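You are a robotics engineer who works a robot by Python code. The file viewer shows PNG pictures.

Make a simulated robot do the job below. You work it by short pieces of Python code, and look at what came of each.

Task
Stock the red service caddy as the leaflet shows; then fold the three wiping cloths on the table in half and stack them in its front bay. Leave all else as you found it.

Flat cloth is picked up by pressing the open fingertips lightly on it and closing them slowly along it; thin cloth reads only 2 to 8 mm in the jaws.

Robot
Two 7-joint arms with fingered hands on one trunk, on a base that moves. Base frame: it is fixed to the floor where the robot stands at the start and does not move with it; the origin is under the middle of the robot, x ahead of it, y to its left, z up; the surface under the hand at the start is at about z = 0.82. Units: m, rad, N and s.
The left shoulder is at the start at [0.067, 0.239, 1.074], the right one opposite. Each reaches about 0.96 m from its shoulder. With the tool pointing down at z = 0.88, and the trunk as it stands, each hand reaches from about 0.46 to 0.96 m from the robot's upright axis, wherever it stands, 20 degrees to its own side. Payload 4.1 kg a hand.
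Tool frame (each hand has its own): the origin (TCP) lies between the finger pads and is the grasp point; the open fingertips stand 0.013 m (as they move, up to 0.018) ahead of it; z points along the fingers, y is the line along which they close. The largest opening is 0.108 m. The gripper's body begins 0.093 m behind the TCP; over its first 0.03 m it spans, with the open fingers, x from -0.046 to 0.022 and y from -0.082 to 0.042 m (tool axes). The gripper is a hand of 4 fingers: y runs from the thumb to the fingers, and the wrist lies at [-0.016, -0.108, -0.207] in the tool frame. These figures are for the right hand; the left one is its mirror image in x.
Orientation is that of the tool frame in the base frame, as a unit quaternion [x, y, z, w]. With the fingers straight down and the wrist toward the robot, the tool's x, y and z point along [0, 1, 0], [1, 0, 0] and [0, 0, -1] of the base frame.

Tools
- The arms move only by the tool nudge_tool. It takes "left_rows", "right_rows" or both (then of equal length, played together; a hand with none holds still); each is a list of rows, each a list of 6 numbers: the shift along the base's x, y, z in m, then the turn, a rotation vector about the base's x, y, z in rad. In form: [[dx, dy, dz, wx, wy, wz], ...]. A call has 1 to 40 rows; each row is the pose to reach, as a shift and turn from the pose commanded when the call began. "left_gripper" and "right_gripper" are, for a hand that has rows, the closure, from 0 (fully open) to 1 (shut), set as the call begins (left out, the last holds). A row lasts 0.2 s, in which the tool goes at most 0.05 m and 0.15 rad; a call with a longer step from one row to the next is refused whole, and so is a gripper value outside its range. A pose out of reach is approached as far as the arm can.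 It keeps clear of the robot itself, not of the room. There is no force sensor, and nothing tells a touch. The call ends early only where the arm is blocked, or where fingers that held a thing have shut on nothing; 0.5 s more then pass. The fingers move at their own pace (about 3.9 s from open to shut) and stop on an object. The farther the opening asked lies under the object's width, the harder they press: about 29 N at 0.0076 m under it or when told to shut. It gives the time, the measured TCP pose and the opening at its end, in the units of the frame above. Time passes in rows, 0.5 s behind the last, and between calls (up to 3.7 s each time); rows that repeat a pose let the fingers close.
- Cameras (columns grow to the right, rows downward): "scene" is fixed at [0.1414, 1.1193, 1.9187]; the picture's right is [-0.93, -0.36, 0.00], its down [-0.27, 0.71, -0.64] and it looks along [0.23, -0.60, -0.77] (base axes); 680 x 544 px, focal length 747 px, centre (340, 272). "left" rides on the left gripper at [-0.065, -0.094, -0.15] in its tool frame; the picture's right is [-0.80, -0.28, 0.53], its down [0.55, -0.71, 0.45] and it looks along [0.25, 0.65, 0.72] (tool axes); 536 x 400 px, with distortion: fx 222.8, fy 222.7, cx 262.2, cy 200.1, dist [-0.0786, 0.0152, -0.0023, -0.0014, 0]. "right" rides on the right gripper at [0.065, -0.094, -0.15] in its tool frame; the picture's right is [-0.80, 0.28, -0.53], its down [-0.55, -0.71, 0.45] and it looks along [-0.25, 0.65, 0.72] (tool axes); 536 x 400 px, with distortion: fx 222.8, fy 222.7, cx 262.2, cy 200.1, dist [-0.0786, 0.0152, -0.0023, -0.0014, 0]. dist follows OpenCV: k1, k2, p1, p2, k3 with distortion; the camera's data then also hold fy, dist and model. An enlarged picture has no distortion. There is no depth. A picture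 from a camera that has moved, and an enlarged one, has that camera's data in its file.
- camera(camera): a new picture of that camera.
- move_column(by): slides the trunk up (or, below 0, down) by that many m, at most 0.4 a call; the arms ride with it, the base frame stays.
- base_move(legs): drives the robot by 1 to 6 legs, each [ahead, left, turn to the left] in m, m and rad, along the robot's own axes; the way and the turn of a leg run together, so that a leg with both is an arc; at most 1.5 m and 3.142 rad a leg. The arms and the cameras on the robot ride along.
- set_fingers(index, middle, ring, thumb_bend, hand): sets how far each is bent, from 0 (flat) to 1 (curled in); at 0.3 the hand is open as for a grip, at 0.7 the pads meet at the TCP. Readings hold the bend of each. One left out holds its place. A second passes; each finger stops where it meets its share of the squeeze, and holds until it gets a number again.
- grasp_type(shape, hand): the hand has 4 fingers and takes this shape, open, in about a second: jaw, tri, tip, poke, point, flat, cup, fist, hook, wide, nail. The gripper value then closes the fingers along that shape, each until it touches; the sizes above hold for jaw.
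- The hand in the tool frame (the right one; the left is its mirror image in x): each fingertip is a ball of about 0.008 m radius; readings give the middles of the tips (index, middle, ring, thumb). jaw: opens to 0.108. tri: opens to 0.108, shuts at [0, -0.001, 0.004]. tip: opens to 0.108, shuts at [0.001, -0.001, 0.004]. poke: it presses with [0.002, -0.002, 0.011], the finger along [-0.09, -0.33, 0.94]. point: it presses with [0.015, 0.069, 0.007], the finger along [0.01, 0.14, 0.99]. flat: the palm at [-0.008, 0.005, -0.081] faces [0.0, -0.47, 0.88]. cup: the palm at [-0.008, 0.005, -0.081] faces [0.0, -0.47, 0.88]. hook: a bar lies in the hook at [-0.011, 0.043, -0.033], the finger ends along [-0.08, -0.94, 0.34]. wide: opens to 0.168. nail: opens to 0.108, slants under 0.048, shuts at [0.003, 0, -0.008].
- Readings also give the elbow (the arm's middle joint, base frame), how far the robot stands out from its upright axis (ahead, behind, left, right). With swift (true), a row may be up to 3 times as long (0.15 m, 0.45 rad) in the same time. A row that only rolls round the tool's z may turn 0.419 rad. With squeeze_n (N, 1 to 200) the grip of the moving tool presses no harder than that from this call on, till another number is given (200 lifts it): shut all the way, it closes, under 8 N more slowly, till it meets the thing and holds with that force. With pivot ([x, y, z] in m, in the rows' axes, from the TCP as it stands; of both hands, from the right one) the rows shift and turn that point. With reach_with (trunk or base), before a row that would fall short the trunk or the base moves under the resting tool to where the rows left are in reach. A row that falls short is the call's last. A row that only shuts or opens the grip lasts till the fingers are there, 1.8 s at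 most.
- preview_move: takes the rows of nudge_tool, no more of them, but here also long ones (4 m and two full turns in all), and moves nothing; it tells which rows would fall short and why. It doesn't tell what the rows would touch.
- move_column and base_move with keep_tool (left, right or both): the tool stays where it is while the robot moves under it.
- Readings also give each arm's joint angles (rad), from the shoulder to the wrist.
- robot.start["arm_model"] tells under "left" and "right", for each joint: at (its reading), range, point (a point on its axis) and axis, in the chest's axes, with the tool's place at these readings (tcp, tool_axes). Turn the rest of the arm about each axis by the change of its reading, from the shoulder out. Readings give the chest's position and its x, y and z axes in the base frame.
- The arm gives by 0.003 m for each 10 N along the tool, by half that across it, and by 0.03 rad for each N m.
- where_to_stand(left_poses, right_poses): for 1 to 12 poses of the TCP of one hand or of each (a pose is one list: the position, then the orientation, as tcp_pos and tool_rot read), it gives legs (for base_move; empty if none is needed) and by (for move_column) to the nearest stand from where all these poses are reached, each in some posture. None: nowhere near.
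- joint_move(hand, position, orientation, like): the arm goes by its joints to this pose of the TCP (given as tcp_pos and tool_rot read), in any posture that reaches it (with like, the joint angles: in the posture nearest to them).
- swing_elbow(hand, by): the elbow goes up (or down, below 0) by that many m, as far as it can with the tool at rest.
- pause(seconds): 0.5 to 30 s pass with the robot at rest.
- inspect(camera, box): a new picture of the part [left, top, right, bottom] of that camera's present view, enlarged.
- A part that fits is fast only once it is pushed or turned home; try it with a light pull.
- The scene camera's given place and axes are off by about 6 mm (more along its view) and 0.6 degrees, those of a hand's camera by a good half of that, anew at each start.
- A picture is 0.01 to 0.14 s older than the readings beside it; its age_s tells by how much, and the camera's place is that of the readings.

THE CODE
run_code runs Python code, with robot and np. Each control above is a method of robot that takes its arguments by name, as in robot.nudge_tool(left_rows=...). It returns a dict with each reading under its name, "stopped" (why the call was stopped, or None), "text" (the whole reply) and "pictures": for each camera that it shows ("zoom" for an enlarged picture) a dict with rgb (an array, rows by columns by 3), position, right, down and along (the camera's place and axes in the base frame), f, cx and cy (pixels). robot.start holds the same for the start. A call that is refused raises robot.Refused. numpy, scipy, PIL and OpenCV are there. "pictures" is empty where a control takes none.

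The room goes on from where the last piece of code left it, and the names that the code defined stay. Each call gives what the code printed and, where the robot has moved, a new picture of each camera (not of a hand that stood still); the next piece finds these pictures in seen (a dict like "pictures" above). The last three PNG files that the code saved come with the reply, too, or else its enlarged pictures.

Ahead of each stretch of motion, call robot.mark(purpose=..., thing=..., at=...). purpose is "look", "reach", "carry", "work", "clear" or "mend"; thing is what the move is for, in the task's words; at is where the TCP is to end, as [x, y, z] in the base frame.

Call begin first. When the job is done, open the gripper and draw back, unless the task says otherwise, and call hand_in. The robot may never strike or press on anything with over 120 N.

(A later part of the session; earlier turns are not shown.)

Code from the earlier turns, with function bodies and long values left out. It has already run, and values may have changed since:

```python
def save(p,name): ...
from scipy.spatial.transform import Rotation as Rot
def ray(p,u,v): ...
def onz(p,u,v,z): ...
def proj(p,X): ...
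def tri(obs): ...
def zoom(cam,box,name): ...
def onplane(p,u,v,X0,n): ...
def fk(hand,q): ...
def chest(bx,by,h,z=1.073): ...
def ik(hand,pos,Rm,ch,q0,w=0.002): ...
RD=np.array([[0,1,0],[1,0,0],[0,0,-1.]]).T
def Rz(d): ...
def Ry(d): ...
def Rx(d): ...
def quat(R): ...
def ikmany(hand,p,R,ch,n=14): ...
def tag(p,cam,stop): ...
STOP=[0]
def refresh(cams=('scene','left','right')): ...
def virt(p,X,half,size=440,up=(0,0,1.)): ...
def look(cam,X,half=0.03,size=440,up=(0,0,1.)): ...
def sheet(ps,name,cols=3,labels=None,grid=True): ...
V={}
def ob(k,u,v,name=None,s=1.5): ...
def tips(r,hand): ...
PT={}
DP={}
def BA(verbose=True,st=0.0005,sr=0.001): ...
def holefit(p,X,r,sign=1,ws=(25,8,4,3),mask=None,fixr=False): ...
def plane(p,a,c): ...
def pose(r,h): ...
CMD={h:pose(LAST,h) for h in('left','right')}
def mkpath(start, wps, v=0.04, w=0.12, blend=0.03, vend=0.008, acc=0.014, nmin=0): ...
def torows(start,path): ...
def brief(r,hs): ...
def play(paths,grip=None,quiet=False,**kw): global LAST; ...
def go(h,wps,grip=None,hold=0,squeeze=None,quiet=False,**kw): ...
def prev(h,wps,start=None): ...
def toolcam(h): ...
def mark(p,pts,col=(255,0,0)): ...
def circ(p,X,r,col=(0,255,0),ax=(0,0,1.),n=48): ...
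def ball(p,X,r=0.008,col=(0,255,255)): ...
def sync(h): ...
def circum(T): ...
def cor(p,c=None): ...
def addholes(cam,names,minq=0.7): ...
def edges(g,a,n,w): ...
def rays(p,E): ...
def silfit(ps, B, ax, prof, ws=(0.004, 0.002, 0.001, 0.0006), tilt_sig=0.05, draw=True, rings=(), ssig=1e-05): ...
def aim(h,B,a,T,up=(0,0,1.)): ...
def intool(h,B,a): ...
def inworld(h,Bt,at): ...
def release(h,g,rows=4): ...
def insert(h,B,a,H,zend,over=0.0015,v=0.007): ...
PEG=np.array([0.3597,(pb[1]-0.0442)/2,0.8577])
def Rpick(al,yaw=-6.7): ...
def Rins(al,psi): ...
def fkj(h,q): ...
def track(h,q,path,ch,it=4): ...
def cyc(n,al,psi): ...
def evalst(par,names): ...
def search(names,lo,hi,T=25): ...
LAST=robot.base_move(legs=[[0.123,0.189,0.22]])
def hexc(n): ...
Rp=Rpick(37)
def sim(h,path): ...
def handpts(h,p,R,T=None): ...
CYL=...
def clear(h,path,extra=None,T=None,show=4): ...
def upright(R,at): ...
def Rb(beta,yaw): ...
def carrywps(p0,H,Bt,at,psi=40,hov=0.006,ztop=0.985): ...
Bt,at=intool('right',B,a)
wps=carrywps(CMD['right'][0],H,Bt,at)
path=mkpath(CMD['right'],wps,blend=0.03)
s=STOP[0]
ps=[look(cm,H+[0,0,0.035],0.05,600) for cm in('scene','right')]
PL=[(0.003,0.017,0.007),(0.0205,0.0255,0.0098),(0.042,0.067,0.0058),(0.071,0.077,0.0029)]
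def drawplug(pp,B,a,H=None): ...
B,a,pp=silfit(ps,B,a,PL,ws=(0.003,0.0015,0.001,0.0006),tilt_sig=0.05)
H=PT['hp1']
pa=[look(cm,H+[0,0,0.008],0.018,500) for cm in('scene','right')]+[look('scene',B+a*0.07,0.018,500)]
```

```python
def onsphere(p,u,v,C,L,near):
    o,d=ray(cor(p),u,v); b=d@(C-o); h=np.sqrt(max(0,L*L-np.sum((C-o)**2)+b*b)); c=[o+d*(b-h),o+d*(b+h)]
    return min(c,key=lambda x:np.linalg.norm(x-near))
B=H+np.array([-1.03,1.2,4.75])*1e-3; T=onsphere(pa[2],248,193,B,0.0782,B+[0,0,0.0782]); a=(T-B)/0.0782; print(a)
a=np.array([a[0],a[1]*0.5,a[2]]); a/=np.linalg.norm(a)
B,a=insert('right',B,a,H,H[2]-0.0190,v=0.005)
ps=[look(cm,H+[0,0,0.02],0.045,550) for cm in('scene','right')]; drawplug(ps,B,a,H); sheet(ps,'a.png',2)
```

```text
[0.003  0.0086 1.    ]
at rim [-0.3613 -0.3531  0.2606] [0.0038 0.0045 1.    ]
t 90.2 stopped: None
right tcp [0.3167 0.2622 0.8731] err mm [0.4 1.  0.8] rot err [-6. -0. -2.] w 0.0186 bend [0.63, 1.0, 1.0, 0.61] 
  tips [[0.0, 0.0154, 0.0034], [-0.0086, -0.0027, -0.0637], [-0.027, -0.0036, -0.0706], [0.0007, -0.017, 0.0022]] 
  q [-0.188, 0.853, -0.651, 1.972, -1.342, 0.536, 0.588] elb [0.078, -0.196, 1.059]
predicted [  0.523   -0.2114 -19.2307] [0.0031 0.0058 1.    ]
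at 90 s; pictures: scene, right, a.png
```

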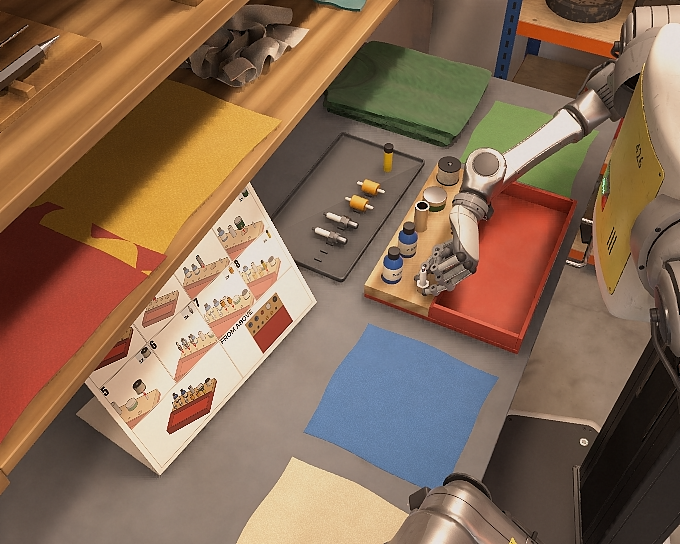

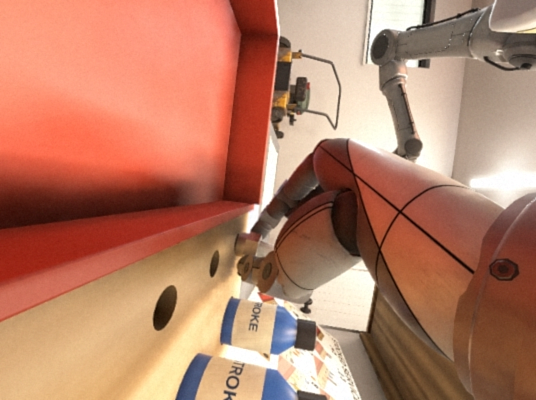

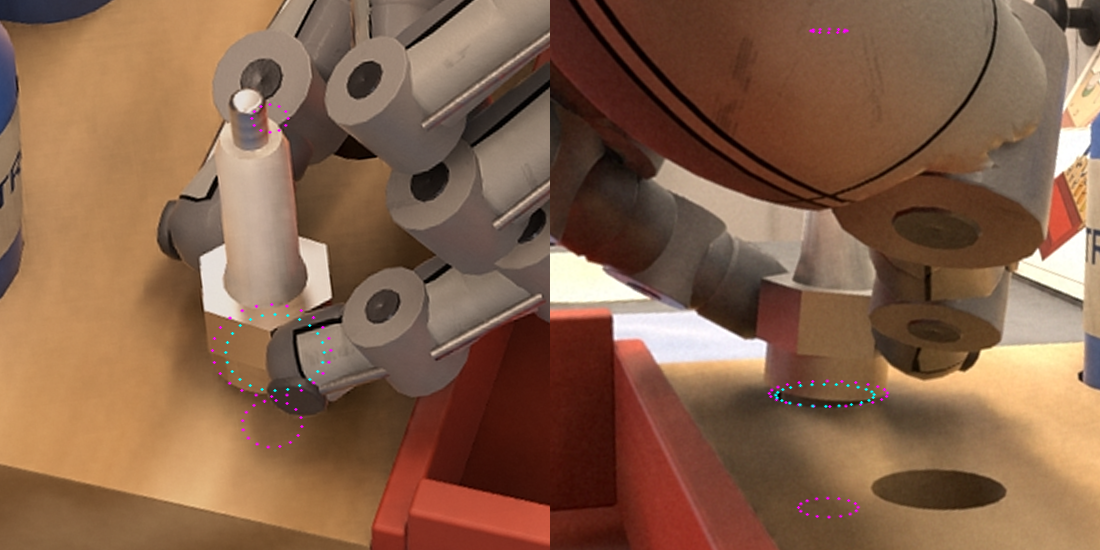

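```python
def backwps(p0,R0,tgt,H,ztop=0.968,Rp=None):
    Rp=Rpick(37) if Rp is None else Rp; y0,y1=p0[1],tgt[1]; dx=H[0]-0.317
    return [(np.r_[p0[:2]-[0.003,0],ztop],R0,0.03),(np.r_[0.425+dx,y0+0.5*(y1-y0),ztop],Rb(-28,18)),(np.r_[0.475+dx,y0+0.75*(y1-y0),0.93],Rb(0,2)),(tgt+[0,0,0.045],Rp),(tgt,Rp,0.014)]
p=CMD['right'][0].copy()
robot.mark(purpose='clear',thing='first spark plug',at=[float(p[0]),float(p[1]),0.968])
release('right',0.71,2); print(LAST['right_width'],LAST['right_fingertips'])
c,ax=hexc('p2'); PIN=np.array([0.0005,0.0,0.0036]); tgt=np.r_[c[:2],0.8366]-Rp@PIN
wps=backwps(p,CMD['right'][1],tgt,H); path=mkpath(CMD['right'],wps,blend=0.025)
CYL['p1']=(PT['hp1'][:2],0.006,0.917); clear('right',path); print(len(path))
refresh(); ps=[look(cm,H+[0,0,0.02],0.045,450) for cm in('scene','right')]; drawplug(ps,H-[0,0,0.0195],np.array([0,0,1.]),H); sheet(ps,'b.png',2)
robot.mark(purpose='reach',thing='second spark plug',at=[float(x) for x in tgt])
play({'right':path}); sync('right'); print('tips',tips(LAST,'right')[[0,3]],c)
ps=[look(cm,c,0.045,450) for cm in('scene','right')]+[look('scene',H+[0,0,0.025],0.045,450)]
for q in ps[:2]: mark(q,[c,PT['p2b'],PT['p2t']])
sheet(ps,'a.png',3)
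```

```text
0.0323 [[-0.0002, 0.0237, 0.003], [-0.0093, -0.0056, -0.0517], [-0.0273, -0.0078, -0.0596], [-0.002, -0.0242, 0.003]]
 clearance [('table', (0.006, 23, 0)), ('p1', (0.009, 0, 7)), ('caddy', (0.017, 0, 0)), ('b1', (0.022, 0, 0)), ('b2', (0.032, 6, 0)), ('shelf', (0.032, 12, 19))]
24
t 97.2 stopped: None
right tcp [0.5336 0.1822 0.8394] err mm [0.5 1.8 0.2] rot err [-2.  3.  2.] w 0.0323 bend [0.57, 0.93, 0.95, 0.58] 
  tips [[-0.0002, 0.0237, 0.003], [-0.0078, -0.0038, -0.0511], [-0.0273, -0.0078, -0.0596], [-0.002, -0.0242, 0.003]] 
  q [0.681, 0.649, -0.77, 0.712, -1.239, 1.51, 1.963] elb [0.356, -0.041, 1.102]
tips [[0.5347 0.2059 0.8368]
 [0.5306 0.1582 0.8359]] [0.5305 0.1807 0.8353]
at 97 s; pictures: scene, right, b.png, a.png
```

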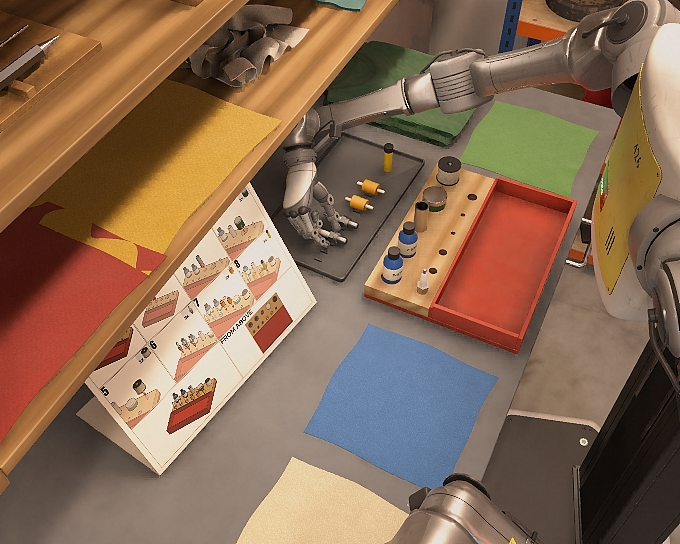

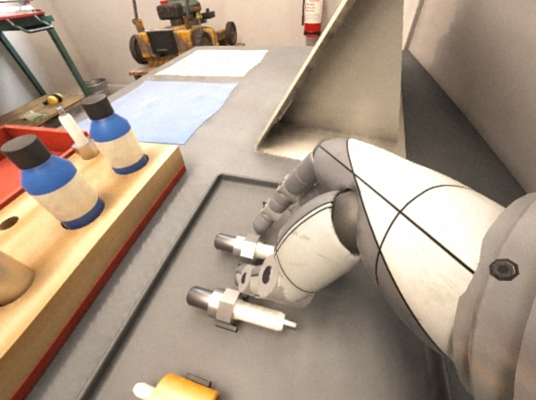

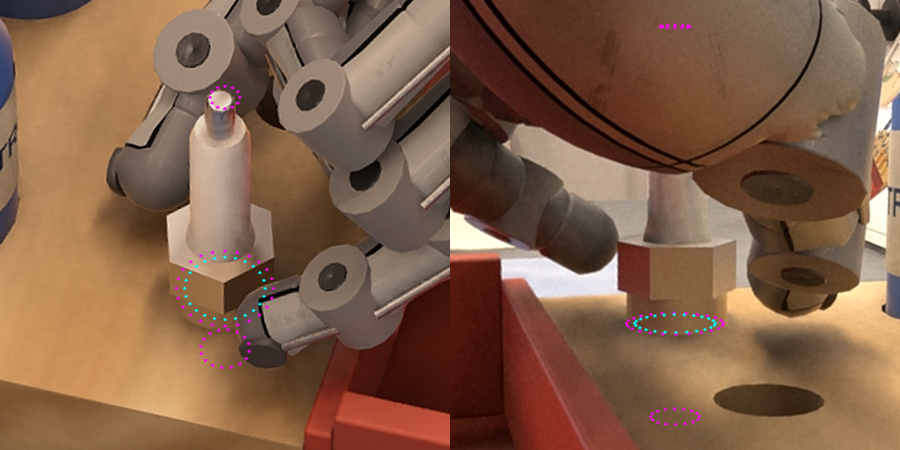

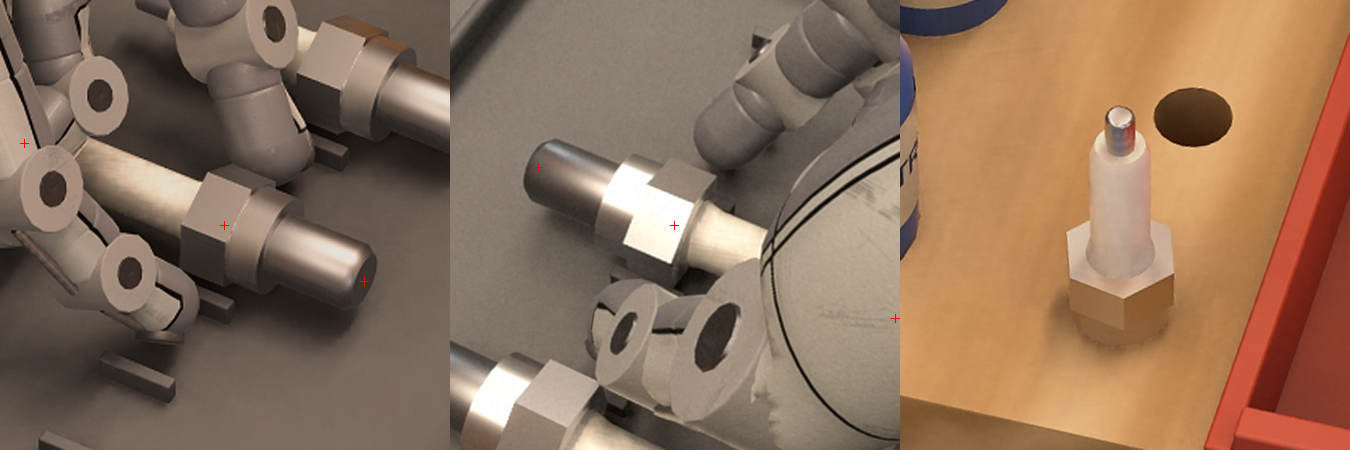

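```python
BtP,atP=np.array([0.0263,-0.0040,0.0218]),np.array([-0.8092,0.09,-0.58]); atP/=np.linalg.norm(atP)
def pickplug(n,hn,name,tgt):
    global H,Bt,at,B,a,pa
    go('right',[(tgt,Rp)],grip=1.0,squeeze=20,hold=3)
    assert 0.015<LAST['right_width']<0.023
    H=PT[hn]; Bt,at=BtP,atP
    wps=[(tgt+[0,0,0.02],Rp,0.012)]+carrywps(tgt,H,Bt,at,hov=0.0065); path=mkpath(CMD['right'],wps,blend=0.03)
    clear('right',path,[(Bt+at*0.005,0.007),(Bt+at*0.075,0.004)])
    robot.mark(purpose='carry',thing=name,at=[float(H[0]),float(H[1]),0.873])
    play({'right':path}); sync('right'); B,a=inworld('right',Bt,at); print('pred',(B-H)*1000,a)
pickplug('p2','hp2','second spark plug',tgt)
addholes('right',['hp2','hp3','hf1'],minq=0.5); BA(False); H=PT['hp2']
pa=[look(cm,H+[0,0,0.008],0.018,500) for cm in('scene','right')]+[look('scene',B+a*0.07,0.018,500)]
sheet(pa,'a.png',3)
for q in pa[:2]: print(q['cam'],proj(cor(q),H))
```

```text
t 98.4 stopped: None
right tcp [0.5335 0.181  0.8385] err mm [ 0.4  0.6 -0.7] rot err [-3.  0.  2.] w 0.0198 bend [0.63, 0.95, 0.97, 0.62] 
  tips [[0.0006, 0.0164, 0.0036], [-0.0089, -0.0033, -0.0546], [-0.0267, -0.0075, -0.0627], [0.0006, -0.0175, 0.0037]] 
  q [0.681, 0.651, -0.77, 0.712, -1.241, 1.508, 1.962] elb [0.356, -0.042, 1.102]
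 clearance [('caddy', (0.003, 22, 22)), ('b2', (0.018, 15, 22)), ('table', (0.018, 0, 0)), ('shelf', (0.024, 9, 19)), ('p1', (0.027, 21, 7)), ('b1', (0.039, 15, 22))]
t 103.5 stopped: None
right tcp [0.3117 0.2109 0.8967] err mm [ 0.5  0.6 -1. ] rot err [-2. -2. -4.] w 0.0173 bend [0.63, 1.0, 1.0, 0.63] 
  tips [[0.0015, 0.0166, 0.0031], [-0.0085, -0.003, -0.0625], [-0.0267, -0.0043, -0.0712], [0.0006, -0.0175, 0.0037]] 
  q [-0.323, 0.92, -0.49, 2.039, -1.269, 0.625, 0.525] elb [0.043, -0.221, 1.087]
pred [ 0.2487 -0.8475  4.8155] [-0.     -0.0002  1.    ]
right hp2 [-0.2 -0.2  0. ] 16.3 1.0 used
right hp3 [-0.  -0.1  0. ] 16.3 1.0 used
right hf1 [ 0.  -0.2  0. ] 9.4 1.0 used
rms 0.43 bad []
scene [249.5    322.1678]
right [249.5    353.9249]
at 103 s; pictures: scene, right, a.png
```

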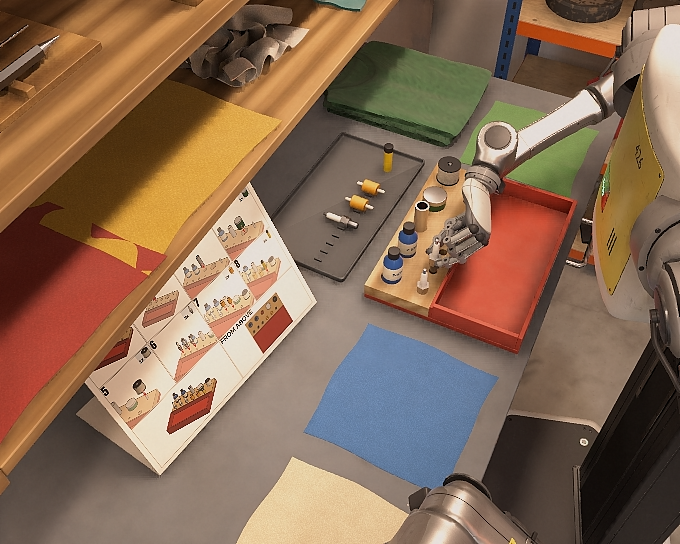

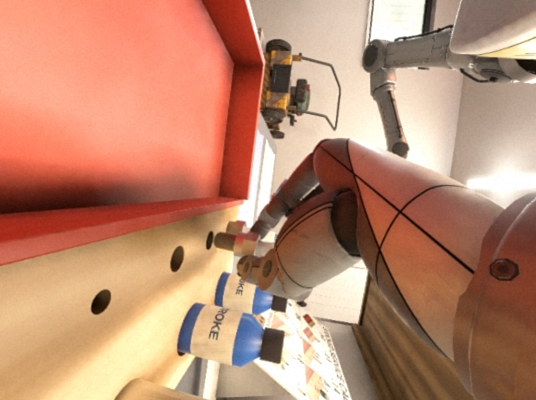

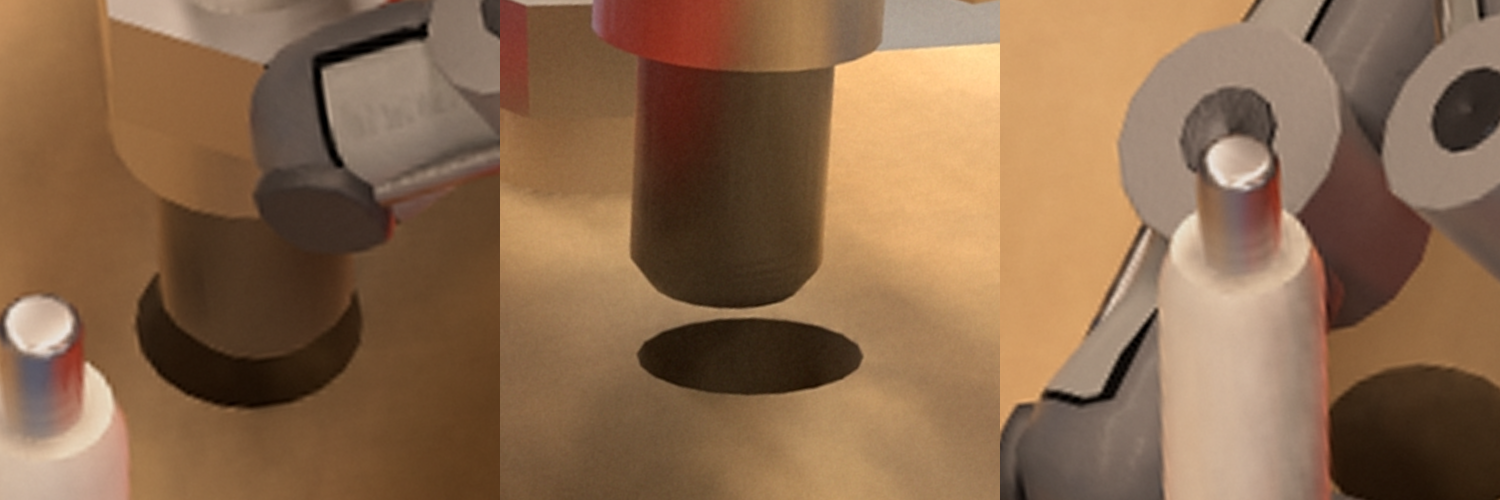

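```python
def reltri(pa,hs,hr,bs,br,H):
    ds=proj(cor(pa[0]),H)-hs; dr=proj(cor(pa[1]),H)-hr
    return tri([(cor(pa[0]),*(np.array(bs)+ds)),(cor(pa[1]),*(np.array(br)+dr))])
B,res=reltri(pa,(249,322),(250,356),(257,303),(225,285),H); print((B-H)*1000,res)
T=onsphere(pa[2],239,162,B,0.0782,B+[0,0,0.0782]); a=(T-B)/0.0782; print(a)
B,a=insert('right',B,a,H,H[2]-0.0190,v=0.005)
ps=[look(cm,H+[0,0,0.02],0.045,550) for cm in('scene','right')]; drawplug(ps,B,a,H); sheet(ps,'a.png',2)
```

```text
[-1.0577  2.2833  4.881 ] [0.0, 0.0]
[ 0.0289 -0.051   0.9983]
at rim [-0.3764 -0.0148  0.4938] [-0.0025 -0.0032  1.    ]
t 106.1 stopped: None
right tcp [0.3118 0.2105 0.8732] err mm [-0.1  1.6  1.5] rot err [ 4. -3. -1.] w 0.0173 bend [0.63, 1.0, 1.0, 0.63] 
  tips [[0.0015, 0.0166, 0.0031], [-0.0085, -0.003, -0.0625], [-0.0267, -0.0043, -0.0712], [0.0006, -0.0175, 0.0037]] 
  q [-0.311, 0.906, -0.524, 2.002, -1.328, 0.597, 0.513] elb [0.045, -0.217, 1.082]
predicted [  0.0638   0.3398 -18.714 ] [-0.0009 -0.0037  1.    ]
at 106 s; pictures: scene, right, a.png
```

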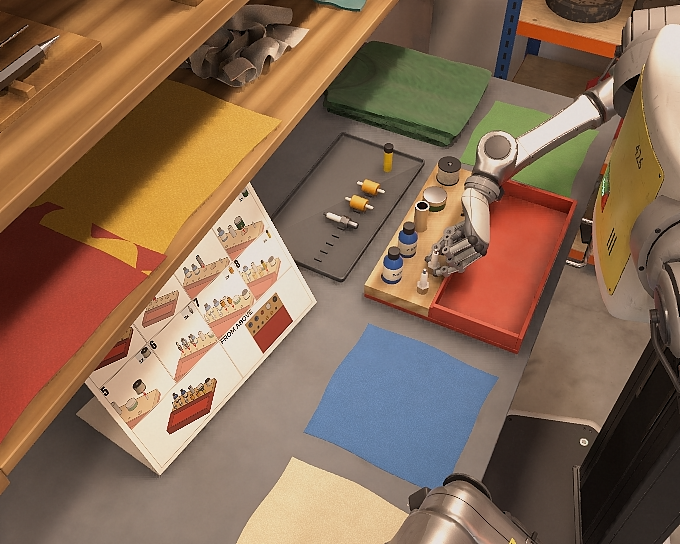

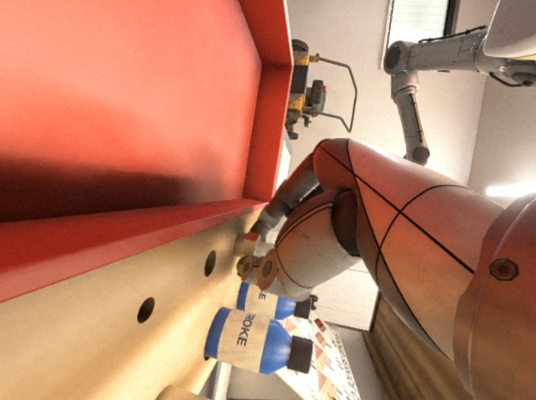

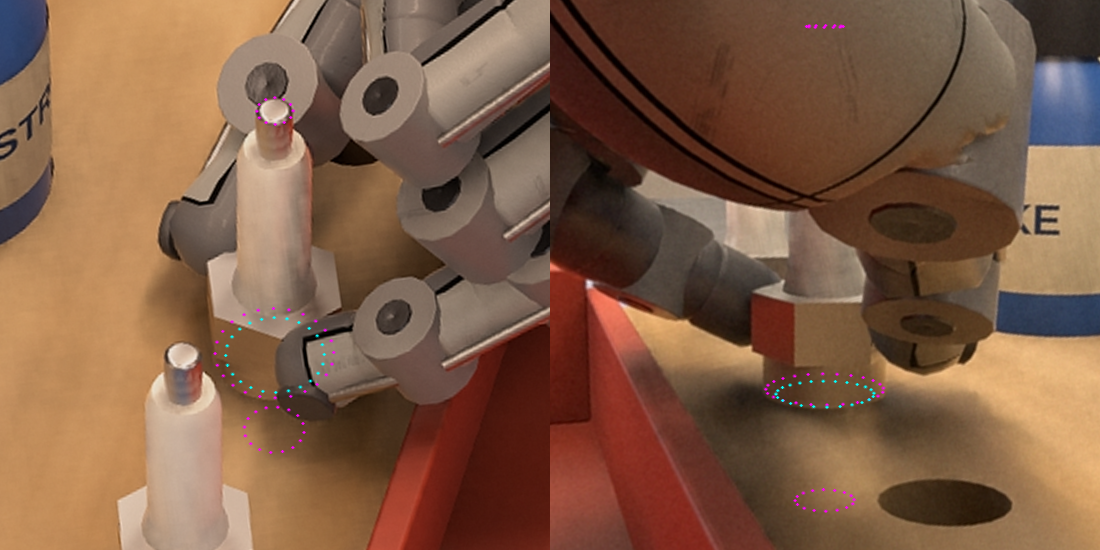

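```python
Bt2,at2=intool('right',B,a); print(Bt2,at2)
p=CMD['right'][0].copy()
robot.mark(purpose='clear',thing='second spark plug',at=[float(p[0]),float(p[1]),0.968])
release('right',0.71,2); print(LAST['right_width'])
c,ax=hexc('p3'); tgt=np.r_[c[:2],0.8368]-Rp@PIN
wps=backwps(p,CMD['right'][1],tgt,H); path=mkpath(CMD['right'],wps,blend=0.025)
CYL['p2']=(PT['hp2'][:2],0.006,0.917); clear('right',path); sim('right',path[-3:][:0]+path)
robot.mark(purpose='reach',thing='third spark plug',at=[float(x) for x in tgt])
play({'right':path}); sync('right'); print('tips',tips(LAST,'right')[[0,3]],c)
ps=[look(cm,c,0.045,450) for cm in('scene','right')]+[look('scene',H+[0,0,0.025],0.045,450)]
for q in ps[:2]: mark(q,[c,PT['p3b'],PT['p3t']])
sheet(ps,'a.png',3)
```

```text
[ 0.026  -0.0008  0.0227] [-0.8062  0.0326 -0.5908]
0.0318
 clearance [('table', (0.007, 23, 7)), ('p2', (0.01, 0, 7)), ('caddy', (0.018, 0, 7)), ('b2', (0.022, 0, 0)), ('p1', (0.024, 0, 7)), ('shelf', (0.032, 12, 19))]
   [0.311 0.209 0.886] wr [0.26 0.02 1.02] el [ 0.05 -0.22  1.09] [-0.3   0.93 -0.52  2.03 -1.34  0.59  0.57] 0.0
   [0.313 0.208 0.962] wr [0.26 0.02 1.09] el [ 0.08 -0.25  1.13] [-0.26  1.09 -0.47  2.22 -1.39  0.55  0.83] 0.0
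   [0.375 0.187 0.968] wr [0.32 0.03 1.14] el [ 0.17 -0.26  1.17] [ 0.01  1.22 -0.52  2.19 -1.59  0.59  1.52] 0.0
   [0.431 0.167 0.961] wr [0.4  0.04 1.16] el [ 0.22 -0.24  1.18] [ 0.24  1.2  -0.56  2.04 -1.62  0.8   1.91] 0.0
   [0.461 0.156 0.938] wr [0.47 0.05 1.14] el [ 0.26 -0.21  1.17] [ 0.37  1.12 -0.63  1.8  -1.5   0.98  2.06] 0.0
   [0.491 0.145 0.914] wr [0.55 0.03 1.11] el [ 0.29 -0.17  1.15] [ 0.49  1.01 -0.7   1.47 -1.33  1.2   2.07] 0.0
   [0.52  0.135 0.891] wr [0.63 0.01 1.06] el [ 0.33 -0.11  1.13] [ 0.62  0.85 -0.78  1.02 -1.18  1.46  2.03] 0.0
   [0.528 0.133 0.863] wr [0.65 0.01 1.02] el [ 0.35 -0.08  1.12] [ 0.66  0.76 -0.81  0.79 -1.15  1.53  1.95] 0.0
  end [0.65 0.01 0.99] [ 0.35 -0.07  1.11] [ 0.67  0.72 -0.83  0.7  -1.16  1.53  1.89] 0.0
t 112.9 stopped: None
right tcp [0.5282 0.1339 0.8403] err mm [0.4 1.2 0.9] rot err [3. 0. 6.] w 0.0318 bend [0.57, 0.93, 0.95, 0.58] 
  tips [[-0.0002, 0.0244, 0.0047], [-0.0105, -0.0049, -0.0509], [-0.0274, -0.0069, -0.0602], [-0.0028, -0.0241, 0.0029]] 
  q [0.654, 0.731, -0.81, 0.726, -1.169, 1.529, 1.899] elb [0.348, -0.071, 1.111]
tips [[0.5282 0.1585 0.8365]
 [0.526  0.1099 0.8362]] [0.5252 0.133  0.8352]
at 113 s; pictures: scene, right, a.png
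```

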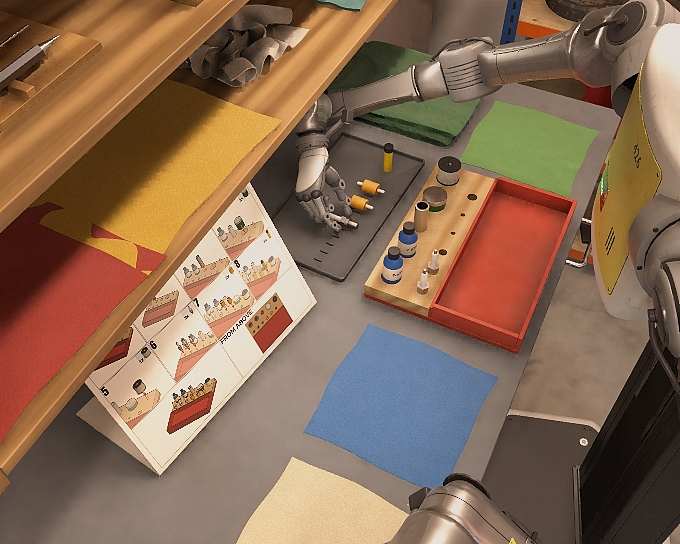

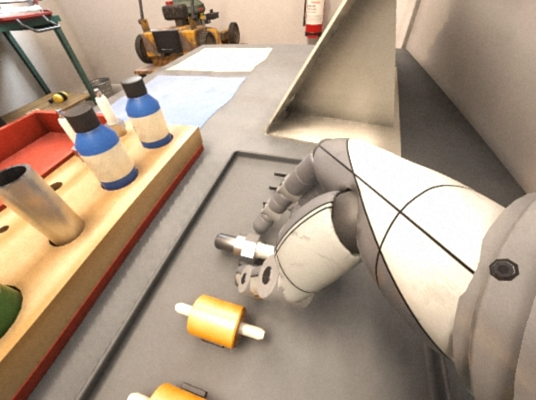

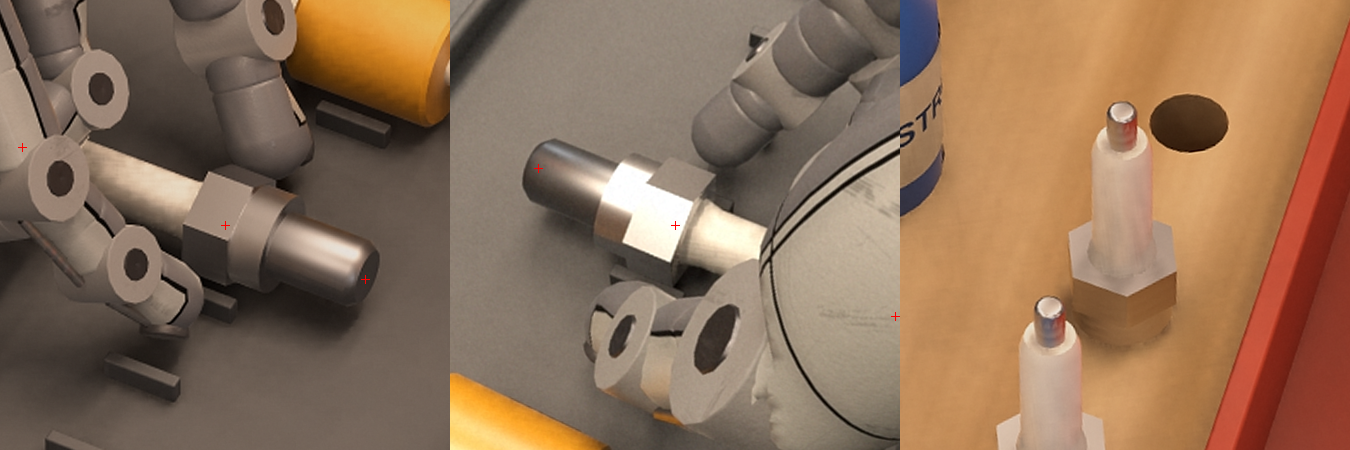

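```python
sU=STOP[0]; V[(sU,'right','f1')]=look('right',(PT['f1b']+PT['f1t'])/2,0.042,500); mark(V[(sU,'right','f1')],[PT['f1b'],PT['f1t']]); sheet([V[(sU,'right','f1')]],'b.png',1)
BtP=(BtP+Bt2)/2; atP=(atP+at2); atP/=np.linalg.norm(atP)
pickplug('p3','hp3','third spark plug',tgt)
addholes('right',['hp3','hf1','hf2'],minq=0.5); BA(False); H=PT['hp3']
pa=[look(cm,H+[0,0,0.008],0.018,500) for cm in('scene','right')]+[look('scene',B+a*0.07,0.018,500)]
sheet(pa,'a.png',3)
for q in pa[:2]: print(q['cam'],proj(cor(q),H))
```

```text
t 114.2 stopped: None
right tcp [0.5282 0.1343 0.8386] err mm [ 0.4  1.6 -0.8] rot err [-7. -5. -3.] w 0.0182 bend [0.64, 0.95, 0.98, 0.62] 
  tips [[0.0, 0.015, 0.0043], [-0.0086, -0.003, -0.0554], [-0.0269, -0.007, -0.0642], [-0.0006, -0.0195, 0.0031]] 
  q [0.651, 0.733, -0.81, 0.735, -1.173, 1.517, 1.909] elb [0.347, -0.072, 1.11]
 clearance [('caddy', (0.003, 22, 22)), ('table', (0.018, 0, 7)), ('b2', (0.024, 15, 22)), ('shelf', (0.024, 9, 19)), ('p2', (0.028, 22, 7)), ('tube', (0.033, 21, 1))]
t 119.3 stopped: None
right tcp [0.3073 0.1593 0.8967] err mm [-0.3  1.6 -0.9] rot err [ 3.  1. -7.] w 0.0166 bend [0.64, 1.0, 1.0, 0.62] 
  tips [[0.001, 0.0152, 0.0046], [-0.0084, -0.0026, -0.0635], [-0.0272, -0.0044, -0.0706], [-0.0005, -0.0184, 0.0027]] 
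  q [-0.456, 0.916, -0.33, 2.014, -1.203, 0.745, 0.408] elb [0.003, -0.228, 1.104]
pred [-0.5942  0.2672  4.8521] [ 0.0034 -0.0041  1.    ]
right hp3 [-0.1  0.1  0. ] 16.3 0.99 used
right hf1 [-0.  0.  0.] 9.3 1.0 used
right hf2 [-0.  -0.1  0. ] 9.4 1.0 used
rms 0.43 bad []
scene [249.5    324.3511]
right [249.5    353.3255]
at 119 s; pictures: scene, right, b.png, a.png
```

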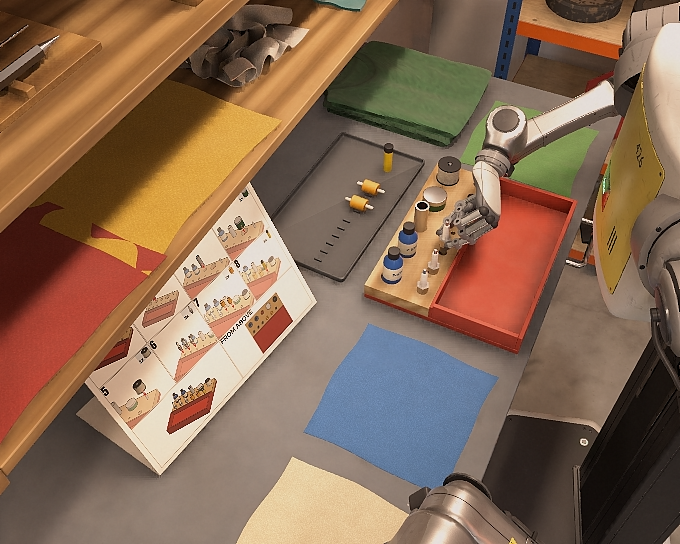

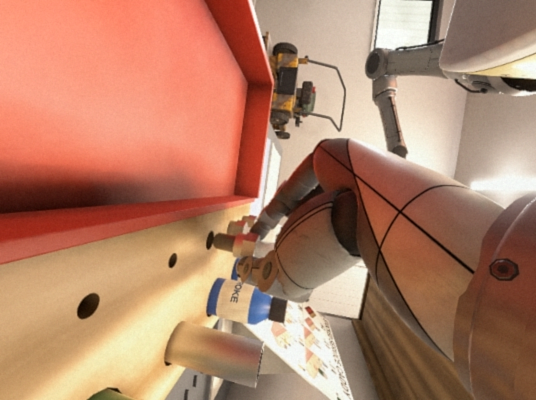

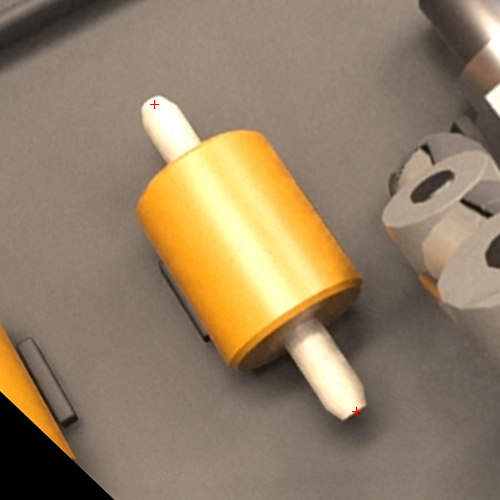

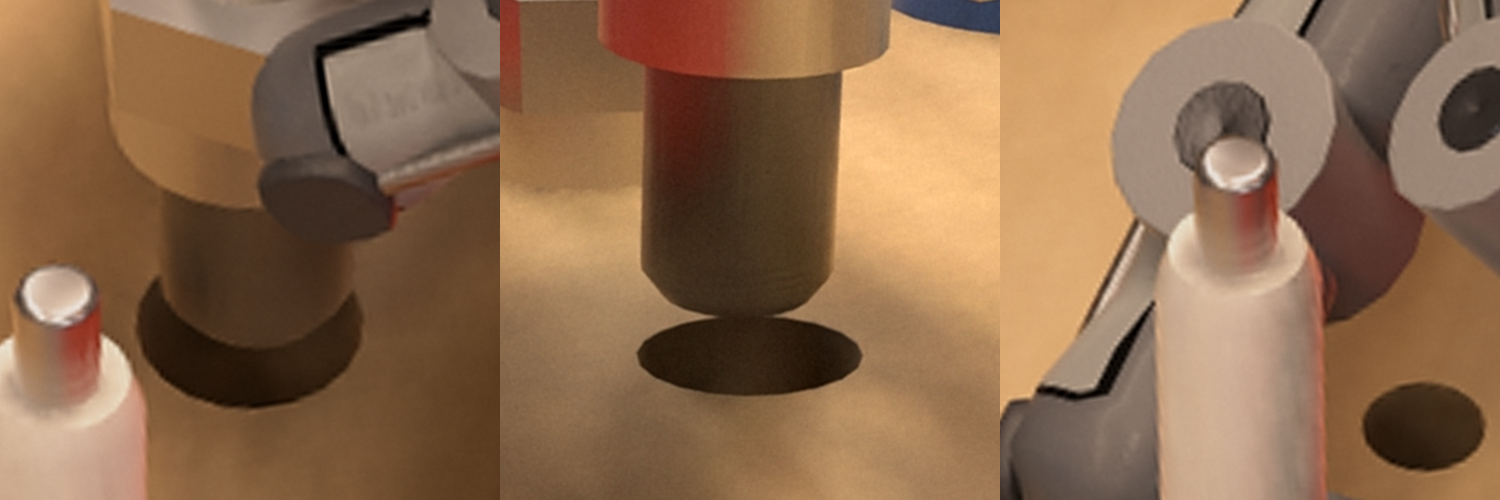

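```python
B,res=reltri(pa,(249,324),(250,356),(258,293),(236.5,295),H); print((B-H)*1000,res)
T=onsphere(pa[2],236,164,B,0.0782,B+[0,0,0.0782]); a=(T-B)/0.0782; print(a)
B,a=insert('right',B,a,H,H[2]-0.0191,v=0.005)
ps=[look(cm,H+[0,0,0.02],0.045,550) for cm in('scene','right')]; drawplug(ps,B,a,H); sheet(ps,'a.png',2)
ob((sU,'right','f1'),356,412,'f1t',3); ob((sU,'right','f1'),153,102,'f1b',3); BA(False)
for n in('f1','f2'): print(n,PT[n+'b'],PT[n+'t'],np.degrees(np.arctan2(*(PT[n+'t']-PT[n+'b'])[[1,0]])),np.linalg.norm(PT[n+'t']-PT[n+'b']))
```

```text
[-0.7635  0.9126  4.4944] [0.0001, 0.0001]
[ 0.0198 -0.0215  0.9996]
at rim [ 0.428  -0.6628  0.6127] [-0.0053 -0.0017  1.    ]
t 121.7 stopped: None
right tcp [0.307  0.1599 0.8732] err mm [0.2 1.5 1.4] rot err [-0. -8. -1.] w 0.0168 bend [0.63, 1.0, 1.0, 0.62] 
  tips [[0.001, 0.0152, 0.0046], [-0.0084, -0.0026, -0.0635], [-0.0272, -0.0044, -0.0706], [0.0002, -0.0174, 0.0023]] 
  q [-0.45, 0.881, -0.353, 1.965, -1.227, 0.738, 0.351] elb [-0.001, -0.22, 1.093]
predicted [ -0.2089   0.8629 -19.0553] [-0.0046 -0.0022  1.    ]
rms 0.42 bad []
f1 [0.4819 0.0782 0.8372] [0.5456 0.071  0.8364] -6.5104166428867245 0.0641656651078815
f2 [0.4757 0.0244 0.8369] [0.5397 0.0173 0.8361] -6.325154898618763 0.06440210450278623
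at 122 s; pictures: scene, right, a.png
```

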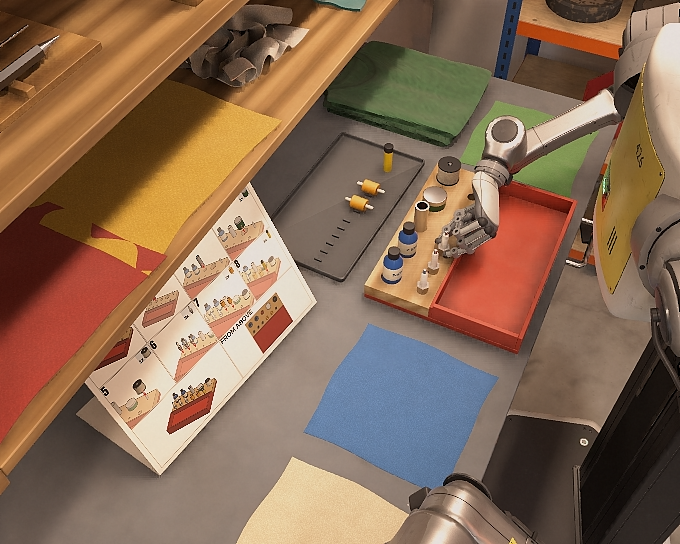

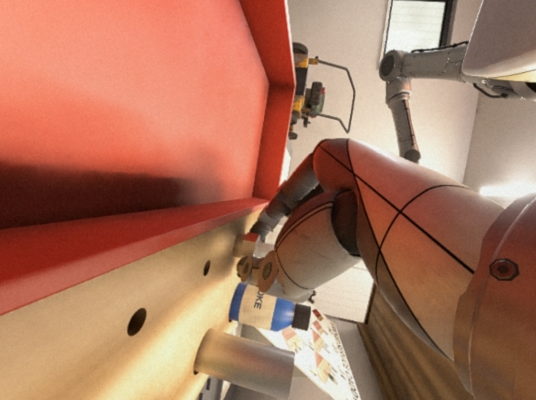

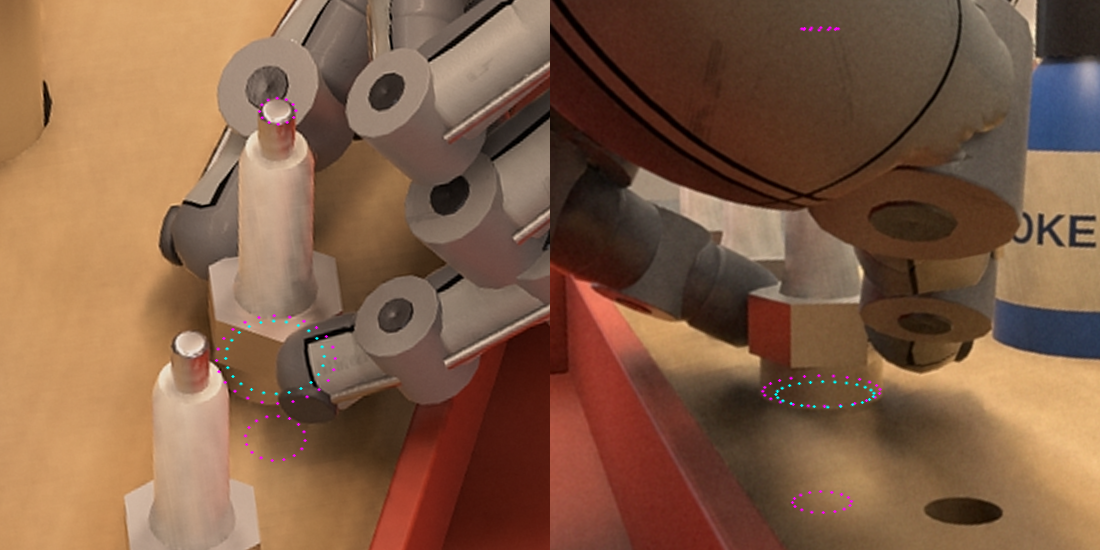

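```python
p=CMD['right'][0].copy()
robot.mark(purpose='clear',thing='third spark plug',at=[float(p[0]),float(p[1]),0.968])
release('right',0.665,2); print(LAST['right_width'])
c=(PT['f1b']+PT['f1t'])/2; PINF=np.array([-0.0005,0,0.0036]); tgt=np.r_[c[:2]-[0,0.0005],0.8372]-Rp@PINF
wps=backwps(p,CMD['right'][1],tgt,H); path=mkpath(CMD['right'],wps,blend=0.025)
CYL['p3']=(PT['hp3'][:2],0.006,0.917); clear('right',path); prev('right',wps)
robot.mark(purpose='reach',thing='first fuel filter',at=[float(x) for x in tgt])
play({'right':path}); sync('right'); print('tips',tips(LAST,'right')[[0,3]],c)
ps=[look(cm,c,0.045,450) for cm in('scene','right')]+[look('scene',H+[0,0,0.025],0.045,450)]
for q in ps[:2]: mark(q,[c,PT['f1b'],PT['f1t']])
sheet(ps,'a.png',3)
```

```text
0.0357
 clearance [('table', (0.006, 23, 0)), ('p3', (0.01, 1, 0)), ('caddy', (0.018, 0, 7)), ('p2', (0.022, 0, 7)), ('b2', (0.027, 6, 7)), ('tube', (0.029, 0, 1))]
14 every row is in reach
right fingertips at the last pose, as now bent (base frame): [[0.516, 0.103, 0.838], [0.554, 0.067, 0.878], [0.572, 0.061, 0.873], [0.513, 0.05, 0.838]]
t 128.5 stopped: None
right tcp [0.516  0.0751 0.8416] err mm [0.5 1.2 1.2] rot err [2. 0. 2.] w 0.0355 bend [0.55, 0.93, 0.95, 0.57] 
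  tips [[0.0, 0.026, 0.0049], [-0.0094, -0.0038, -0.0512], [-0.0271, -0.0079, -0.0603], [-0.0024, -0.0263, 0.0037]] 
  q [0.616, 0.827, -0.859, 0.742, -1.091, 1.548, 1.824] elb [0.335, -0.106, 1.123]
tips [[0.516  0.1013 0.8377]
 [0.5127 0.049  0.8372]] [0.5138 0.0746 0.8368]
at 129 s; pictures: scene, right, a.png
```

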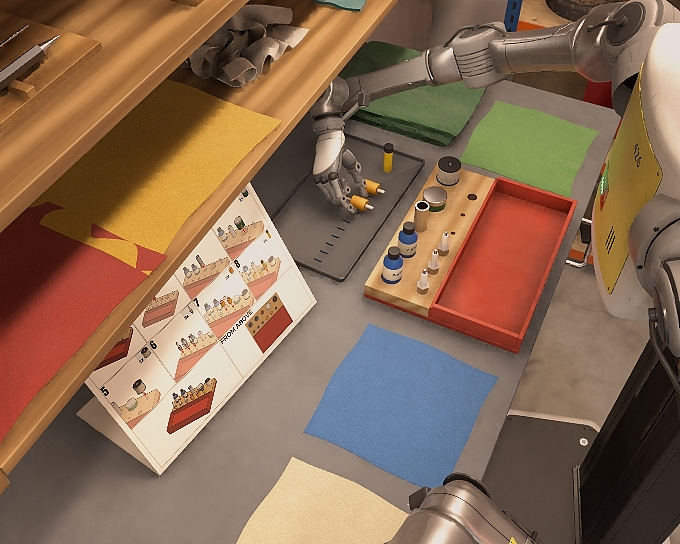

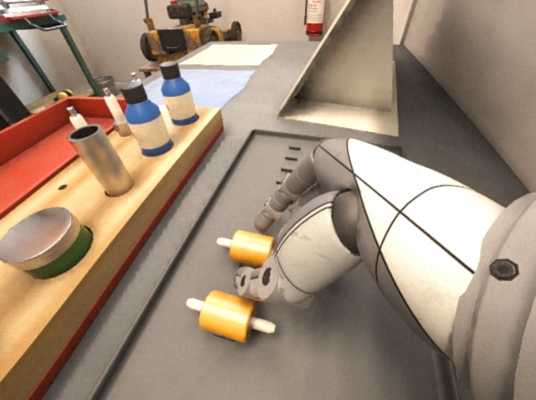

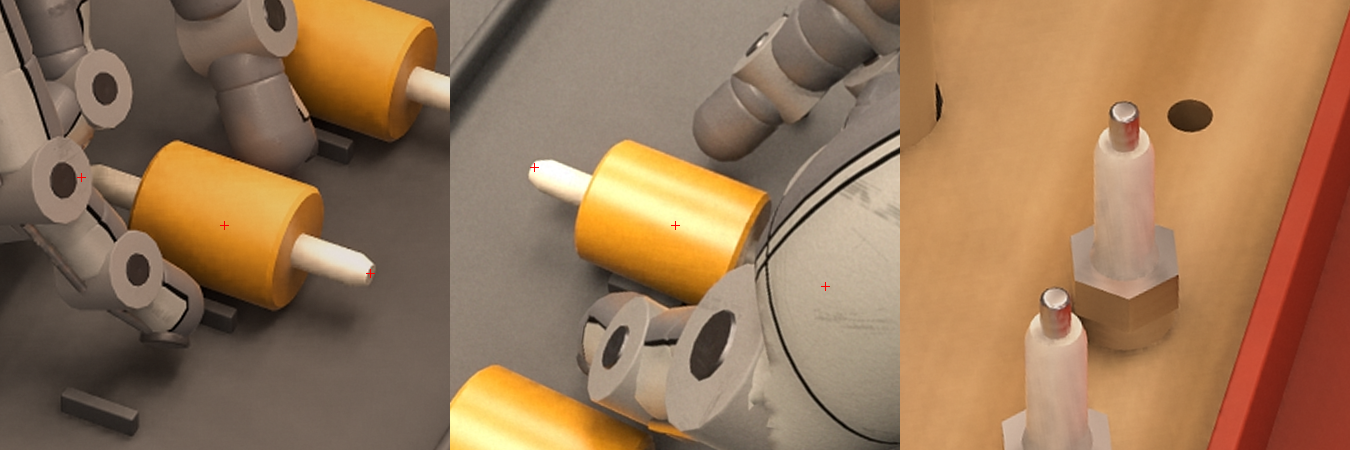

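```python
def pickfilter(n,hn,name,tgt):
    global H,Bt,at,B,a,pa
    go('right',[(tgt,Rp)],grip=1.0,squeeze=15,hold=3); refresh(('right',))
    assert 0.02<LAST['right_width']<0.028
    a0=PT[n+'t']-PT[n+'b']; a0[2]=0; a0/=np.linalg.norm(a0); c=(PT[n+'t']+PT[n+'b'])/2
    H=PT[hn]; Bt,at=intool('right',c-0.0322*a0,a0); print(Bt,at)
    wps=[(tgt+[0,0,0.02],Rp,0.012)]+carrywps(tgt,H,Bt,at,hov=0.0075,ztop=0.972); path=mkpath(CMD['right'],wps,blend=0.03)
    clear('right',path,[(Bt+at*0.003,0.004),(Bt+at*0.032,0.02)])
    robot.mark(purpose='carry',thing=name,at=[float(H[0]),float(H[1]),0.876])
    play({'right':path}); sync('right'); B,a=inworld('right',Bt,at); print('pred',(B-H)*1000,a)
pickfilter('f1','hf1','first fuel filter',tgt)
addholes('right',['hf1','hf2','hy'],minq=0.5); BA(False); H=PT['hf1']
pa=[look(cm,H+[0,0,0.012],0.02,500) for cm in('scene','right')]+[look('scene',B+a*0.055,0.02,500)]
sheet(pa,'a.png',3)
for q in pa[:2]: print(q['cam'],proj(cor(q),H))
```

```text
t 129.8 stopped: None
right tcp [0.516  0.0755 0.8399] err mm [ 0.5  1.6 -0.5] rot err [ 2. -2.  2.] w 0.021 bend [0.63, 0.95, 0.97, 0.61] 
  tips [[0.0003, 0.0164, 0.0044], [-0.0089, -0.0045, -0.0549], [-0.0269, -0.0079, -0.0624], [-0.0003, -0.0202, 0.0026]] 
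  q [0.616, 0.826, -0.859, 0.737, -1.091, 1.546, 1.819] elb [0.335, -0.105, 1.122]
[ 0.0249 -0.      0.0234] [-0.7987  0.0014 -0.6017]
 clearance [('caddy', (0.005, 21, 22)), ('table', (0.007, 0, 23)), ('tube', (0.02, 14, 22)), ('shelf', (0.027, 9, 19)), ('p3', (0.03, 20, 23)), ('tin', (0.036, 21, 1))]
t 134.8 stopped: None
right tcp [0.303  0.1028 0.8974] err mm [ 0.1  1.8 -0.9] rot err [ 3. -6.  3.] w 0.0203 bend [0.63, 1.0, 1.0, 0.61] 
  tips [[0.0003, 0.0164, 0.0044], [-0.0094, -0.0025, -0.0624], [-0.0276, -0.005, -0.0709], [-0.0003, -0.0202, 0.0026]] 
  q [-0.565, 0.951, -0.192, 1.991, -1.155, 0.833, 0.304] elb [-0.023, -0.241, 1.13]
pred [0.1275 0.3898 5.8596] [-0.0037 -0.0037  1.    ]
right hf1 [-0. -0.  0.] 9.4 1.0 used
right hf2 [-0.  -0.1  0. ] 9.3 1.0 used
right hy [ 0.  -0.1  0. ] 20.2 1.0 used
rms 0.42 bad []
scene [249.5    353.5107]
right [249.5    387.4197]
at 135 s; pictures: scene, right, a.png
```

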